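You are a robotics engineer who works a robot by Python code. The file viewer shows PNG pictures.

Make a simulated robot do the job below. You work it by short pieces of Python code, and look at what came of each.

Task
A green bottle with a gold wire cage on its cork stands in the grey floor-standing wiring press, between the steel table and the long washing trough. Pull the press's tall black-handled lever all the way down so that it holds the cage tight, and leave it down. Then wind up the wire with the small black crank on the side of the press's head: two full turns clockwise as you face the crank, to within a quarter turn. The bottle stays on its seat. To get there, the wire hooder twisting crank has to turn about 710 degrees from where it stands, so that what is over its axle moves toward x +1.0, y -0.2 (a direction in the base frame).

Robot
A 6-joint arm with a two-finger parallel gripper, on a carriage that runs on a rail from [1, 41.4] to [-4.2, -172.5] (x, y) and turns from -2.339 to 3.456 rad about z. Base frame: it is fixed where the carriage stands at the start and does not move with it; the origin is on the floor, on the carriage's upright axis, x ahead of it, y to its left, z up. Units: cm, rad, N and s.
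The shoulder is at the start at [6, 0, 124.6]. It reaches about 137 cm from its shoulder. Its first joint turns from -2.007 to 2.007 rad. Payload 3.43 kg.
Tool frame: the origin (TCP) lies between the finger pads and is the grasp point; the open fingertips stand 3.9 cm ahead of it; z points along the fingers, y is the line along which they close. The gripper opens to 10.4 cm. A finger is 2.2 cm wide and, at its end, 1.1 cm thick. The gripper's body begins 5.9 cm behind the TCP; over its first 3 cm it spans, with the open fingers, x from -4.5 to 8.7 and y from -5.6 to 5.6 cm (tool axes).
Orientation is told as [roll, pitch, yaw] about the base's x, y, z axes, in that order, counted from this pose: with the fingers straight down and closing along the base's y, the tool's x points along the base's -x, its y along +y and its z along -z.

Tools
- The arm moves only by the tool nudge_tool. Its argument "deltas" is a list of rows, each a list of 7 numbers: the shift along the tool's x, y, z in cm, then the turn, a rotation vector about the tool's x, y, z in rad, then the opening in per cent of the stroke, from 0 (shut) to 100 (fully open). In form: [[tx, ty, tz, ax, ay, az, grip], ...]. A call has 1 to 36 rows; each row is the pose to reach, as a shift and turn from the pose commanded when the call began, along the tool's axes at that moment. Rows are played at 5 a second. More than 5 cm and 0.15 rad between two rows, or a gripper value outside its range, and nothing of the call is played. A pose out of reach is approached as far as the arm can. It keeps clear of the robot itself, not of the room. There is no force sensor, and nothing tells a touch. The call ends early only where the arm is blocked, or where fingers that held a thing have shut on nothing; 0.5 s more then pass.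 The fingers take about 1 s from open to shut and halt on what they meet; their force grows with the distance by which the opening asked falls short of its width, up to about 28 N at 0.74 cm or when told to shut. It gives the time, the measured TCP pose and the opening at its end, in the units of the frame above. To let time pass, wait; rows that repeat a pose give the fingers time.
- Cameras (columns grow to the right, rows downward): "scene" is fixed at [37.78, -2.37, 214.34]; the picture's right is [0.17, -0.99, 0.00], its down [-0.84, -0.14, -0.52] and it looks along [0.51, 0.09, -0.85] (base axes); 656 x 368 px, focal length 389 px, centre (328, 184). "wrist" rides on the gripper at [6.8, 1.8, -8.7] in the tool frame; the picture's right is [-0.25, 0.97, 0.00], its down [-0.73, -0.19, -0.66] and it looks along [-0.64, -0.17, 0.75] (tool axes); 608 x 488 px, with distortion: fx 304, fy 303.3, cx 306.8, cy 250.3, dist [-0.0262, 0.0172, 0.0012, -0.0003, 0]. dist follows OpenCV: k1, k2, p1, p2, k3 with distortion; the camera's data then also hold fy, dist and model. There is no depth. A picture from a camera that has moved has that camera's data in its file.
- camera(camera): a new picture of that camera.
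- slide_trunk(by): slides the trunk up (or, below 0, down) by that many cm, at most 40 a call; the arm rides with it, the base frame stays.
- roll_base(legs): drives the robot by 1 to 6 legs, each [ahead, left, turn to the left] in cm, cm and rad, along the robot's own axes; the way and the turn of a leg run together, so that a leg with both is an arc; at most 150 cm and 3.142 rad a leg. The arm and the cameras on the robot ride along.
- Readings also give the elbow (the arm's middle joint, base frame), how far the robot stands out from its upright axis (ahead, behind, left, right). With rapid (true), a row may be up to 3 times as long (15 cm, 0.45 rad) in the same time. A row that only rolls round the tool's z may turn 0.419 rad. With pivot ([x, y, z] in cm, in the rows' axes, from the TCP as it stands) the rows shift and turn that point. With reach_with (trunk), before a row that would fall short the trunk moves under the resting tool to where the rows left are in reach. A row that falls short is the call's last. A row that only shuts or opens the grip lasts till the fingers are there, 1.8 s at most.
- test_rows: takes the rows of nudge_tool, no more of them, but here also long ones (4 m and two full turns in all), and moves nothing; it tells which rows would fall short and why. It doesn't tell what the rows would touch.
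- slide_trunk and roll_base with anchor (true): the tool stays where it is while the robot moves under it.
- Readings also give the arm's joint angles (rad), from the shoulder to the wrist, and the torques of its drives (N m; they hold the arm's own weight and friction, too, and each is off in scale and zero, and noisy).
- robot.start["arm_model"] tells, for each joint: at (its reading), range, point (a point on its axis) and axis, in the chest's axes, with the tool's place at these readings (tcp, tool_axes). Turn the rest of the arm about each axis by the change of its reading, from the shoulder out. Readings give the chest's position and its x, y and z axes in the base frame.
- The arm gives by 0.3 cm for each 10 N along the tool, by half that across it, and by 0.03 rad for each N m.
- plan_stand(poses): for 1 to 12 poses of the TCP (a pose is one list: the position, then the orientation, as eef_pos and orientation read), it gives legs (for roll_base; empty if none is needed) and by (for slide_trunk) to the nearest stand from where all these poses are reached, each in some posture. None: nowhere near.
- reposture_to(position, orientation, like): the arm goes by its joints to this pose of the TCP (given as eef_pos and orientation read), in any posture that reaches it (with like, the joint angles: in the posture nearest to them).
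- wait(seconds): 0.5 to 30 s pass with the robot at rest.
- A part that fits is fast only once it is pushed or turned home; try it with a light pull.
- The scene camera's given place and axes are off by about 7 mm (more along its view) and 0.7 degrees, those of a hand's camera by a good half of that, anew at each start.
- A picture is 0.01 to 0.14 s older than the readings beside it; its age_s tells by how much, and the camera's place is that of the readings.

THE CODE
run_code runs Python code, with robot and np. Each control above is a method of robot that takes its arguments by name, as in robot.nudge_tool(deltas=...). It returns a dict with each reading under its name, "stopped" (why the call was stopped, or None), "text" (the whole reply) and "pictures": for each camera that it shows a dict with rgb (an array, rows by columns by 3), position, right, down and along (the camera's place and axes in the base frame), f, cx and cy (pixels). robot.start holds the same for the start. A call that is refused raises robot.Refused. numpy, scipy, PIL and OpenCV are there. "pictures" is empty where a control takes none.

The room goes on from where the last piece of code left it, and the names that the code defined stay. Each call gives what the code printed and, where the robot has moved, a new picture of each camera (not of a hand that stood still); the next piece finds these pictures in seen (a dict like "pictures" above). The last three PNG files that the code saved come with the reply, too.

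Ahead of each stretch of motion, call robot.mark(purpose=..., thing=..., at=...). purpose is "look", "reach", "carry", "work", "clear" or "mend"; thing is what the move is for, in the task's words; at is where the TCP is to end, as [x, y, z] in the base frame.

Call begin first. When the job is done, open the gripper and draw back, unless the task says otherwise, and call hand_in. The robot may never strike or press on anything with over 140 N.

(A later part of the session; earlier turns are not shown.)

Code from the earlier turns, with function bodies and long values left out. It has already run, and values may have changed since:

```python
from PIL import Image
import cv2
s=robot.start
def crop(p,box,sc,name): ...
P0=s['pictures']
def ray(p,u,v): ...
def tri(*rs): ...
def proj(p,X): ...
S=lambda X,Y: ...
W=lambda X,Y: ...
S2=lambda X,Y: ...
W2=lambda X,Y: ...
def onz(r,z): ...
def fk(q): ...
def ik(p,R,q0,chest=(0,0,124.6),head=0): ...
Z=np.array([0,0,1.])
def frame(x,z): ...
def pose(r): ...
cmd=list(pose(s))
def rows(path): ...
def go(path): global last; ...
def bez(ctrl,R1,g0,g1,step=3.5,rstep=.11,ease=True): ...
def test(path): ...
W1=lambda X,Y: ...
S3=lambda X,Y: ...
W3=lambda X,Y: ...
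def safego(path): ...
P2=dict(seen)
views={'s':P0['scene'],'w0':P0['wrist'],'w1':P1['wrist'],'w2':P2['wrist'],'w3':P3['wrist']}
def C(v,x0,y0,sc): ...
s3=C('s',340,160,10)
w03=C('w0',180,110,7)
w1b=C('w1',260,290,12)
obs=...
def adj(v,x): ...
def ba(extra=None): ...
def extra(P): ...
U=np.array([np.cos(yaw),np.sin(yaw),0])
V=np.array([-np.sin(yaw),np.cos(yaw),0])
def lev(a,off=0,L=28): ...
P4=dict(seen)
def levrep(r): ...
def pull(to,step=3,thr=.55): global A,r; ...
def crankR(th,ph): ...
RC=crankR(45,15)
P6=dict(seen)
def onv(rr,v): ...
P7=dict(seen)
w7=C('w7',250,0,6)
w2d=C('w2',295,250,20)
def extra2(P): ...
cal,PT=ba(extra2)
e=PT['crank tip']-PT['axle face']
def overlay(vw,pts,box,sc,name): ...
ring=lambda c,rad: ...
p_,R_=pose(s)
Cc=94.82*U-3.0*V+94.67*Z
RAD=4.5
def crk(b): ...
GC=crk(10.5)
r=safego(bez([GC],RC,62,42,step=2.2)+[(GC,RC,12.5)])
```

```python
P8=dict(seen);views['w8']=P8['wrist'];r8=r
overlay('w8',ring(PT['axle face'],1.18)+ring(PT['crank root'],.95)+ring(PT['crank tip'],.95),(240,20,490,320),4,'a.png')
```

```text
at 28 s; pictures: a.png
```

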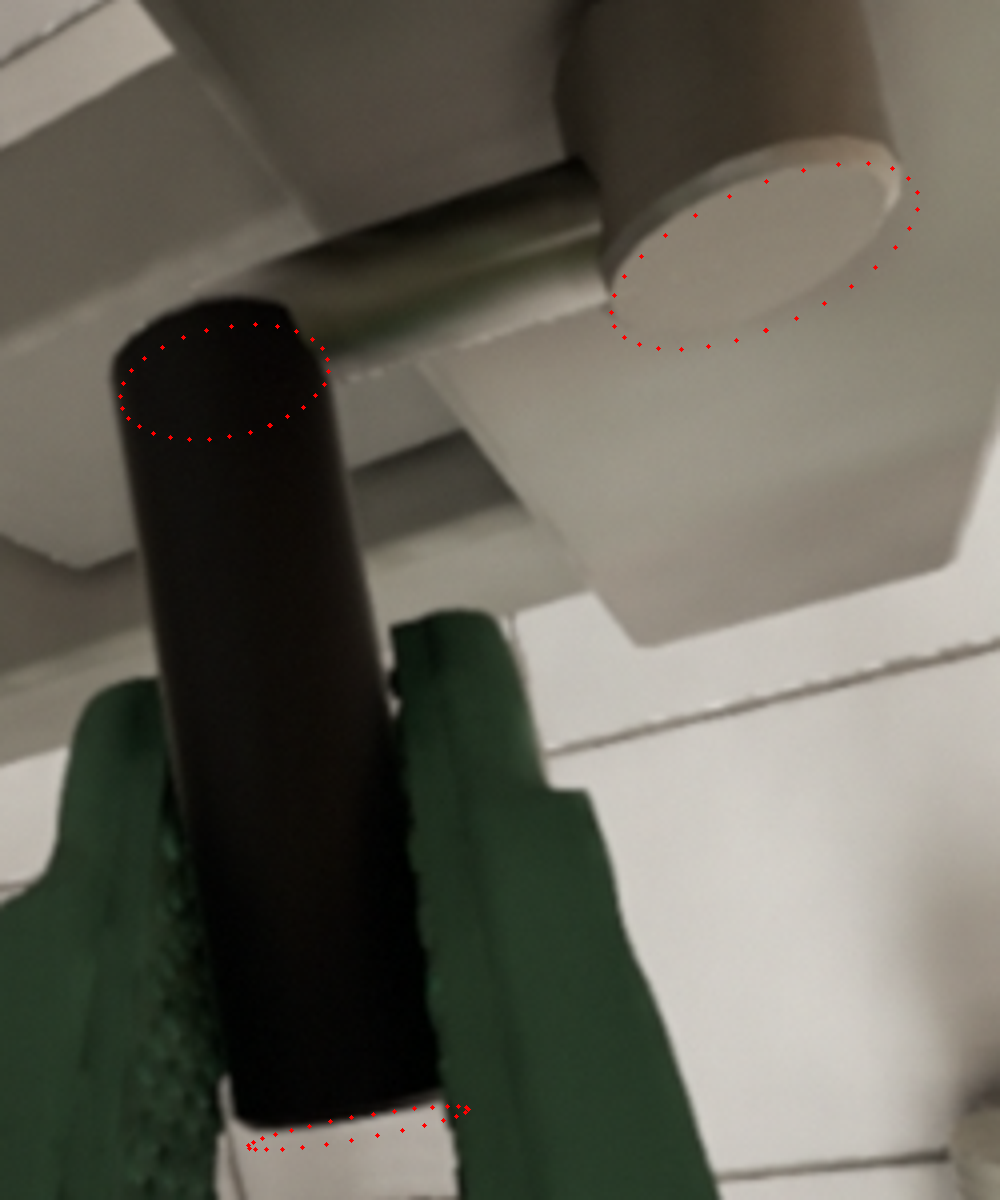

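```python
w8=C('w8',240,20,4)
obs['axle face'].append(w8(752,243));obs['crank root'].append(w8(218,357));obs['crank tip'].append(w8(345,1107))
obs['head BRlow']=[w7(772,905),w8(642,646)]
obs['head BR'].append(w8(953,562));obs['head BR'].append(('w7',439,130))
cal,PT=ba(extra2)
e=PT['crank root']-PT['axle face'];print(e@U,e@V,e[2])
p_,R_=pose(r8)
a_,b_=R_.T@(PT['crank root']-p_),R_.T@(PT['crank tip']-p_);print(a_,b_,a_+(b_-a_)*a_[0]/(a_[0]-b_[0]))
print('tcp uv',p_@U,p_@V,p_[2])
```

```text
cam [-0.1894, -0.5582, 0.1407, 0.0012, -0.0008, -0.0002, -0.1837, -0.1233, 0.4445, -0.0075, -0.0008, -0.0069]
crank tip [ 92.15 -20.42  90.18] uv 94.27 -4.73 [0.4, 1.0, 0.4, 0.4, 2.0, 0.8]
crank root [ 93.29 -13.63  90.23] uv 94.25 2.16 [0.9, 1.8, 0.1, 3.4, 1.5]
axle face [ 94.08 -14.17  94.76] uv 95.12 1.76 [0.9, 0.2, 3.1, 0.6]
head FL [88.77  0.01 96.71] uv 87.52 14.85 [0.7, 1.7, 0.0, 1.7]
head FR [ 86.93 -10.37  96.66] uv 87.44 4.31 [2.3, 0.4, 1.0, 1.6]
head BR [116.74 -15.63  98.41] uv 117.71 4.11 [0.8, 0.5, 0.2, 1.1]
post BR [104.44 -10.05 124.92] uv 104.65 7.56 [0.5, 0.9, 0.4, 0.3]
post FR [101.18  -9.62 124.87] uv 101.37 7.44 [0.3, 1.2, 1.5]
post BL [105.13  -6.41 124.91] uv 104.72 11.26 [0.6, 0.7, 0.8, 0.8]
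post FL [101.78  -6.1  124.9 ] uv 101.36 11.01 [0.1, 0.1]
hub face [ 99.46  -8.67 120.07] uv 99.51 8.09 [0.6, 0.5, 0.6]
handle top [ 94.88  -6.41 151.78] uv 94.61 9.55 [0.4, 0.8, 3.0, 0.5, 0.6]
handle bot [ 96.67  -7.01 140.19] uv 96.48 9.25 [0.1, 0.3, 0.6]
table corner [138.18  22.73  86.45] uv 132.44 45.51 [0.6, 0.5, 1.7, 1.4]
table front [46.43 25.14 87.52] uv 41.57 32.55 [0.0, 0.0]
board corner [ 89.95 -35.04  82.53] uv 94.54 -19.51 [0.3, 0.5, 2.0]
head BL [119.72  -4.87  96.17] uv 118.85 15.22 [2.2, 1.6]
foot L [127.44  25.08   1.98] uv 121.46 46.04 [0.5, 0.6, 1.4]
table leg [54.15 31.79  0.94] uv 48.07 40.4 [0.1, 0.1]
head BRlow [112.58 -15.96  91.63] uv 113.66 3.09 [5.4, 2.7]
-0.8700569670122325 0.40026903663527996 -4.530074554284539
[3.68 0.14 3.76] [-1.21  0.08 -1.09] [0.   0.1  0.11]
tcp uv 94.16380534956129 -3.0984128340056802 90.12
at 28 s; pictures: none, as the robot has not moved
```

```python
del obs['head BRlow'];obs['head BR']=obs['head BR'][:2]
import io,contextlib
with contextlib.redirect_stdout(io.StringIO()): cal,PT=ba(extra2)
print(PT['axle face']@U,PT['axle face']@V,PT['axle face'][2],PT['crank root']@V,PT['crank tip']@V)
Cc=95.0*U-3.0*V+94.57*Z
robot.mark(purpose='work',thing='the small black crank',at=crk(720).tolist())
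r=safego([(crk(b),RC,12.5) for b in np.r_[18,np.arange(30,226,15)]])
crop(robot.camera(camera='scene')['pictures']['scene'],(340,200,460,310),7,'a.png')
```

```text
95.03155705678667 1.7499856857572946 94.60124701781766 2.145237813785754 -4.750325308957921
t 31.2 stopped None pos [ 96.14 -19.71  97.9 ] err [-0.16 -0.34  0.15] roterr [0.001, 0.009, -0.001] w 1.89 
  q [0.216, 1.173, 0.0, 1.854, 2.271, 1.304, -1.288] tau [4.22, -67.49, -0.9, -7.52, 1.2, 2.59, -0.09] chest [-0.31, -16.06, 124.51]
at 31 s; pictures: scene, wrist, a.png
```

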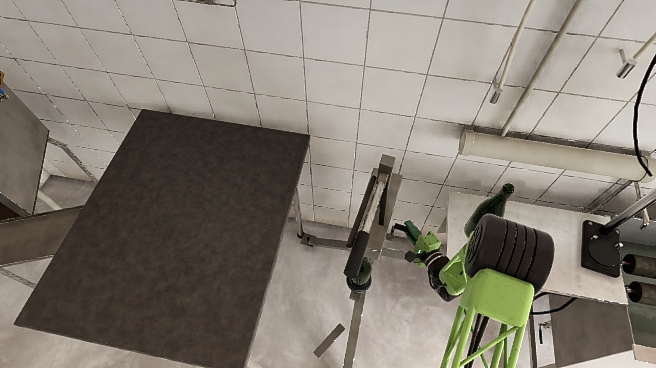

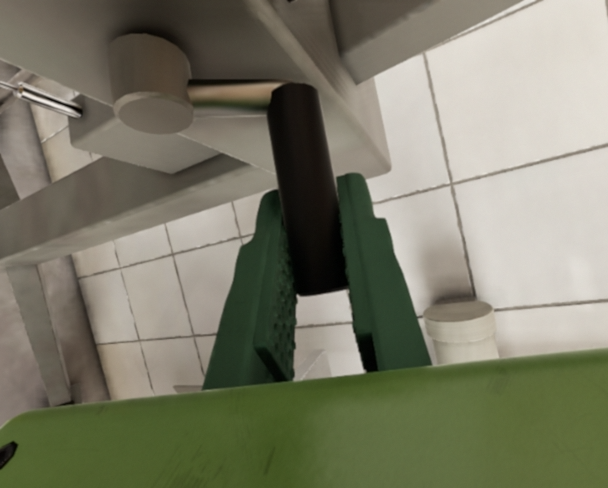

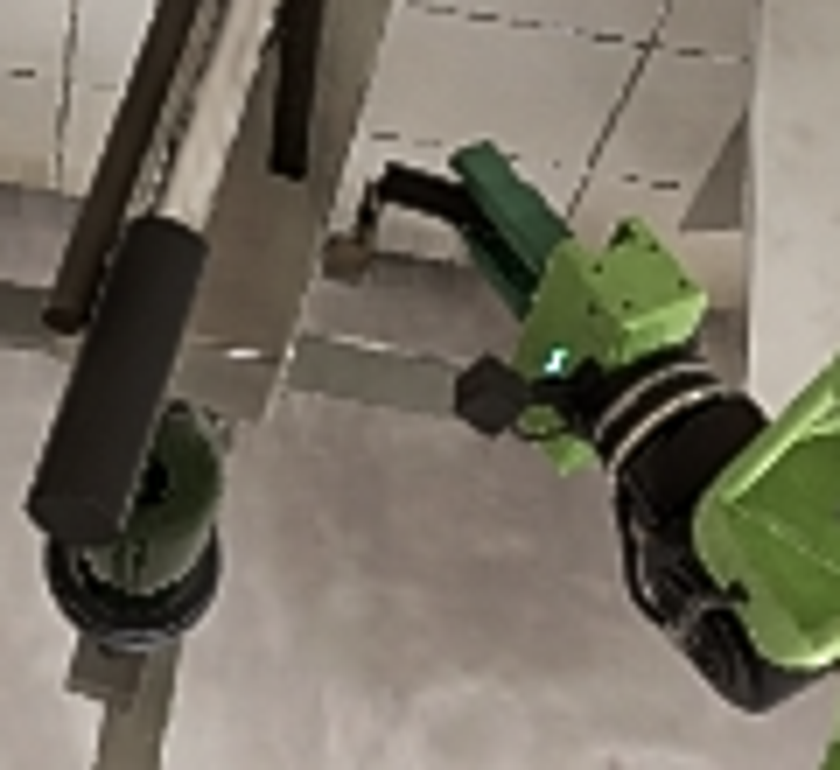

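```python
P9=dict(seen)
r=safego([(crk(b),RC,12.5) for b in np.arange(240,496,15)])
```

```text
t 35.5 stopped None pos [ 89.86 -18.82  97.88] err [-0.16 -0.51  0.13] roterr [0.001, 0.012, 0.002] w 1.95 
  q [0.223, 1.157, 0.0, 2.0, 2.281, 1.389, -1.388] tau [1.33, -63.7, -0.75, -5.41, 0.01, 2.4, -0.06] chest [-0.34, -16.09, 124.51]
at 35 s; pictures: scene, wrist
```

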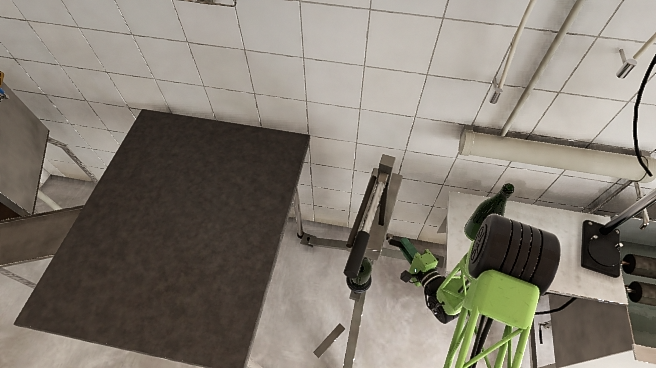

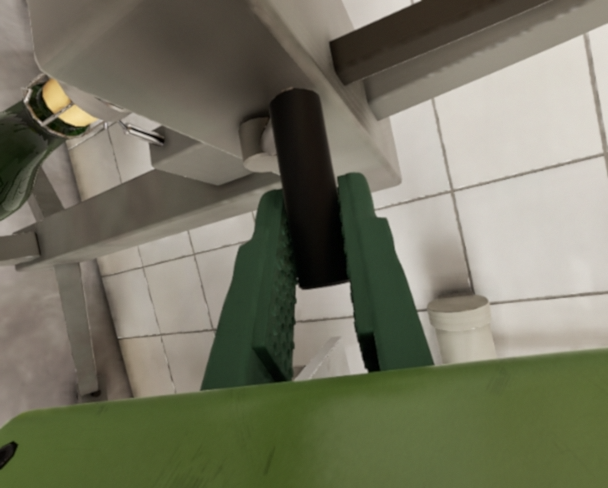

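```python
P10=dict(seen)
r=safego([(crk(b),RC,12.5) for b in np.r_[np.arange(510,691,15),702,712,718,721]])
def crankang(p,px):
    views['wx']=p;e=onv(ray(adj('wx',cal),*px),PT['crank tip']@V)-Cc;return np.degrees(np.arctan2(-e@U,-e[2])),np.hypot(e@U,e[2])
```

```text
t 39.1 stopped None pos [ 93.29 -19.24  90.23] err [ 0.21 -0.41  0.16] roterr [0.0, -0.0, -0.0] w 1.87 
  q [0.218, 1.278, 0.0, 1.857, 2.288, 1.382, -1.379] tau [-0.03, -64.73, -0.7, 1.62, -1.58, 2.35, 0.23] chest [-0.31, -15.9, 124.54]
at 39 s; pictures: scene, wrist
```

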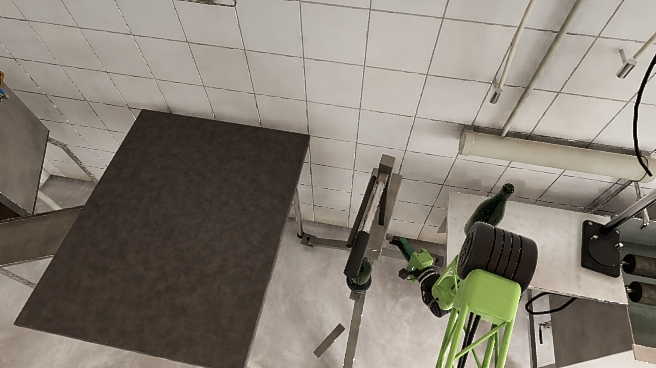

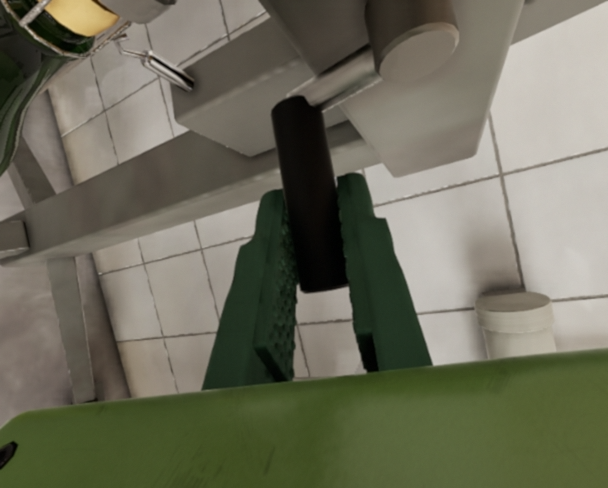

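```python
P11=dict(seen)
print('start',crankang(P8['wrist'],(325.7,296.2)),'now',crankang(P11['wrist'],(326,287)))
back=crk(721)-15*RC[:,2]+[-1,1.5,1]
robot.mark(purpose='clear',thing='the small black crank',at=back.tolist())
r=safego([(cmd[0].copy(),RC,55)]+bez([back],RC,55,100,step=3.2))
```

```text
start (np.float64(7.0759257065179), np.float64(4.699529464665592)) now (np.float64(16.707350429632346), np.float64(3.847342642326707))
NOT MOVED would fall short: row 7 (row 7: the arm would meet the robot's body; short by 0.3 cm and 0.0 rad; no clear posture reaches the last pose from here; it does with the tool turned by [-0.14, 0.209, 0.052] rad about the base axes; with reach_with the robot looks for a place from which the rows are in reach)
at 39 s; pictures: scene, wrist
```

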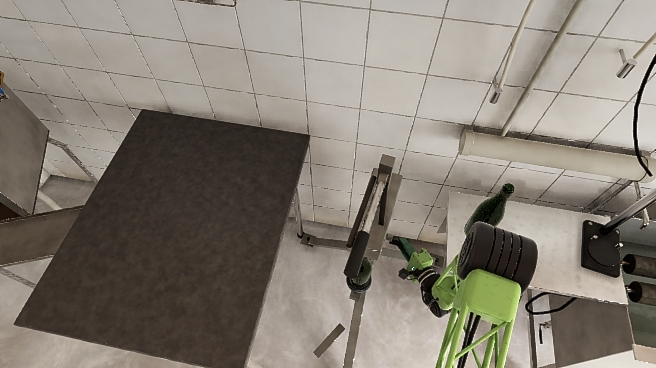

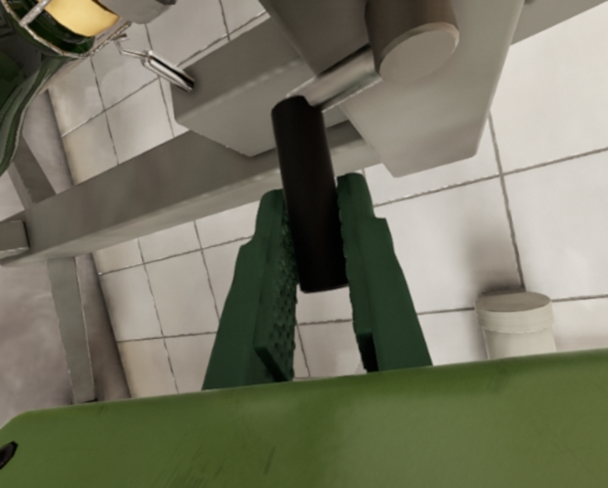

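```python
D=U*np.cos(np.radians(15))-Z*np.sin(np.radians(15))
back=crk(721)-18*D-6*V
robot.mark(purpose='clear',thing='the small black crank',at=back.tolist())
r=safego([(cmd[0].copy(),RC,55)]+bez([crk(721)-7*RC[:,2],back],RC,55,100,step=3.6))
```

```text
t 41.8 stopped None pos [ 74.98 -21.99  94.66] err [ 0.04 -0.15 -0.07] roterr [-0.005, -0.002, -0.002] w 10.36 
  q [0.339, 1.223, 0.0, 2.257, 2.196, 1.578, -1.663] tau [6.31, -57.09, -0.57, 6.07, -0.64, 1.48, 0.17] chest [-0.34, -15.86, 124.55]
at 42 s; pictures: scene, wrist
```

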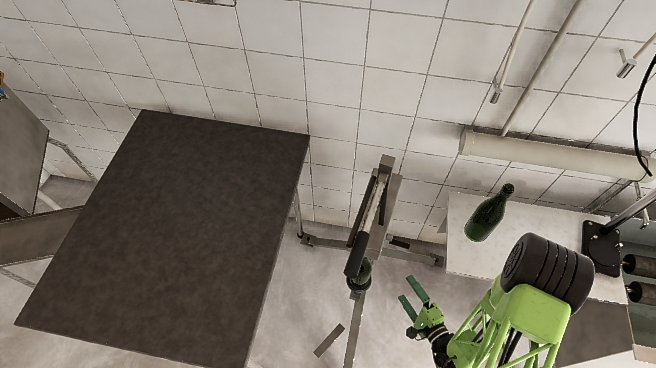

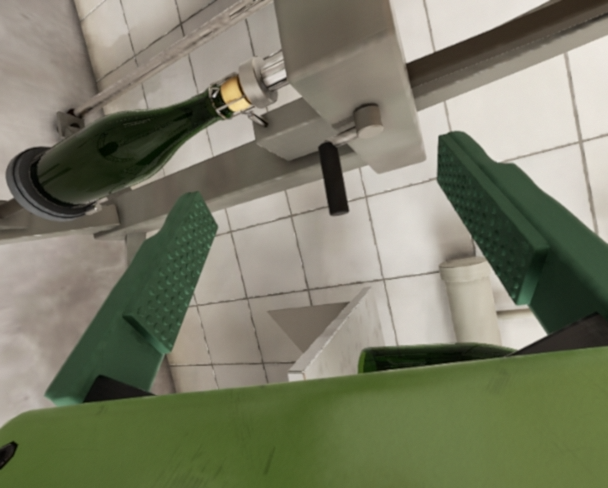

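```python
P12=dict(seen)
ims=[Image.fromarray(np.asarray(p['scene']['rgb']).astype('uint8')).crop((335,215,420,300)).resize((510,510),Image.BICUBIC) for p in(P0,P6,P12)]
Image.fromarray(np.hstack(ims)).save('a.png')
def cen(p,box,thr=45):
    g=np.asarray(p['rgb']).astype(float).mean(2)[box[1]:box[3],box[0]:box[2]];w=np.clip(thr-g,0,None);y,x=np.mgrid[box[1]:box[3],box[0]:box[2]]
    return np.array([(w*x).sum(),(w*y).sum()])/w.sum()
c0,c1=cen(P0['scene'],(386,235,413,256)),cen(P12['scene'],(386,235,413,256))
sc=adj('s',cal);bs=np.arange(-50,50);dp=np.array([proj(sc,crk(b))[0]-proj(sc,crk(10))[0] for b in bs])
b=bs[np.linalg.norm(dp-(c1-c0),axis=1).argmin()];print(c0,c1,'turned',720+b-10)
print('lever',cen(P6['scene'],(345,228,374,255)),cen(P12['scene'],(345,228,374,255)))
print('other bottle',cen(P0['scene'],(460,180,520,245)),cen(P12['scene'],(460,180,520,245)))
```

```text
[397.96 247.34] [399.61 242.88] turned 698
lever [357.35 241.63] [357.04 241.56]
other bottle [489.43 211.84] [489.6 211.6]
at 42 s; pictures: a.png
```

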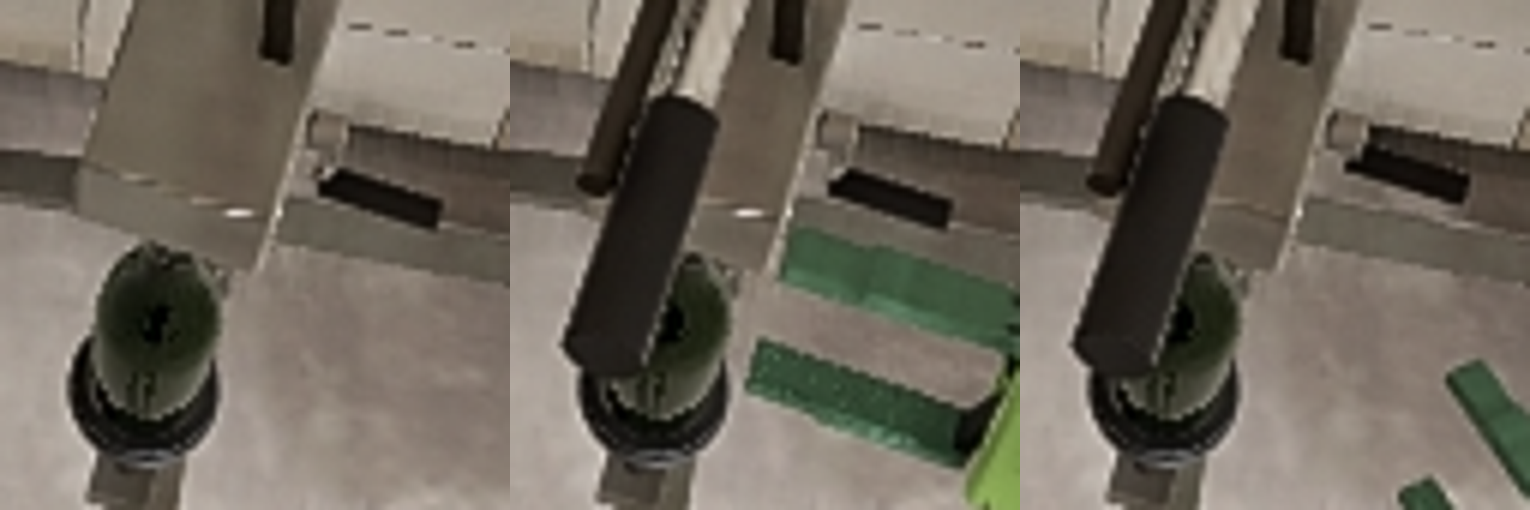

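Request:
hand_in()

```text
Handed in.
```

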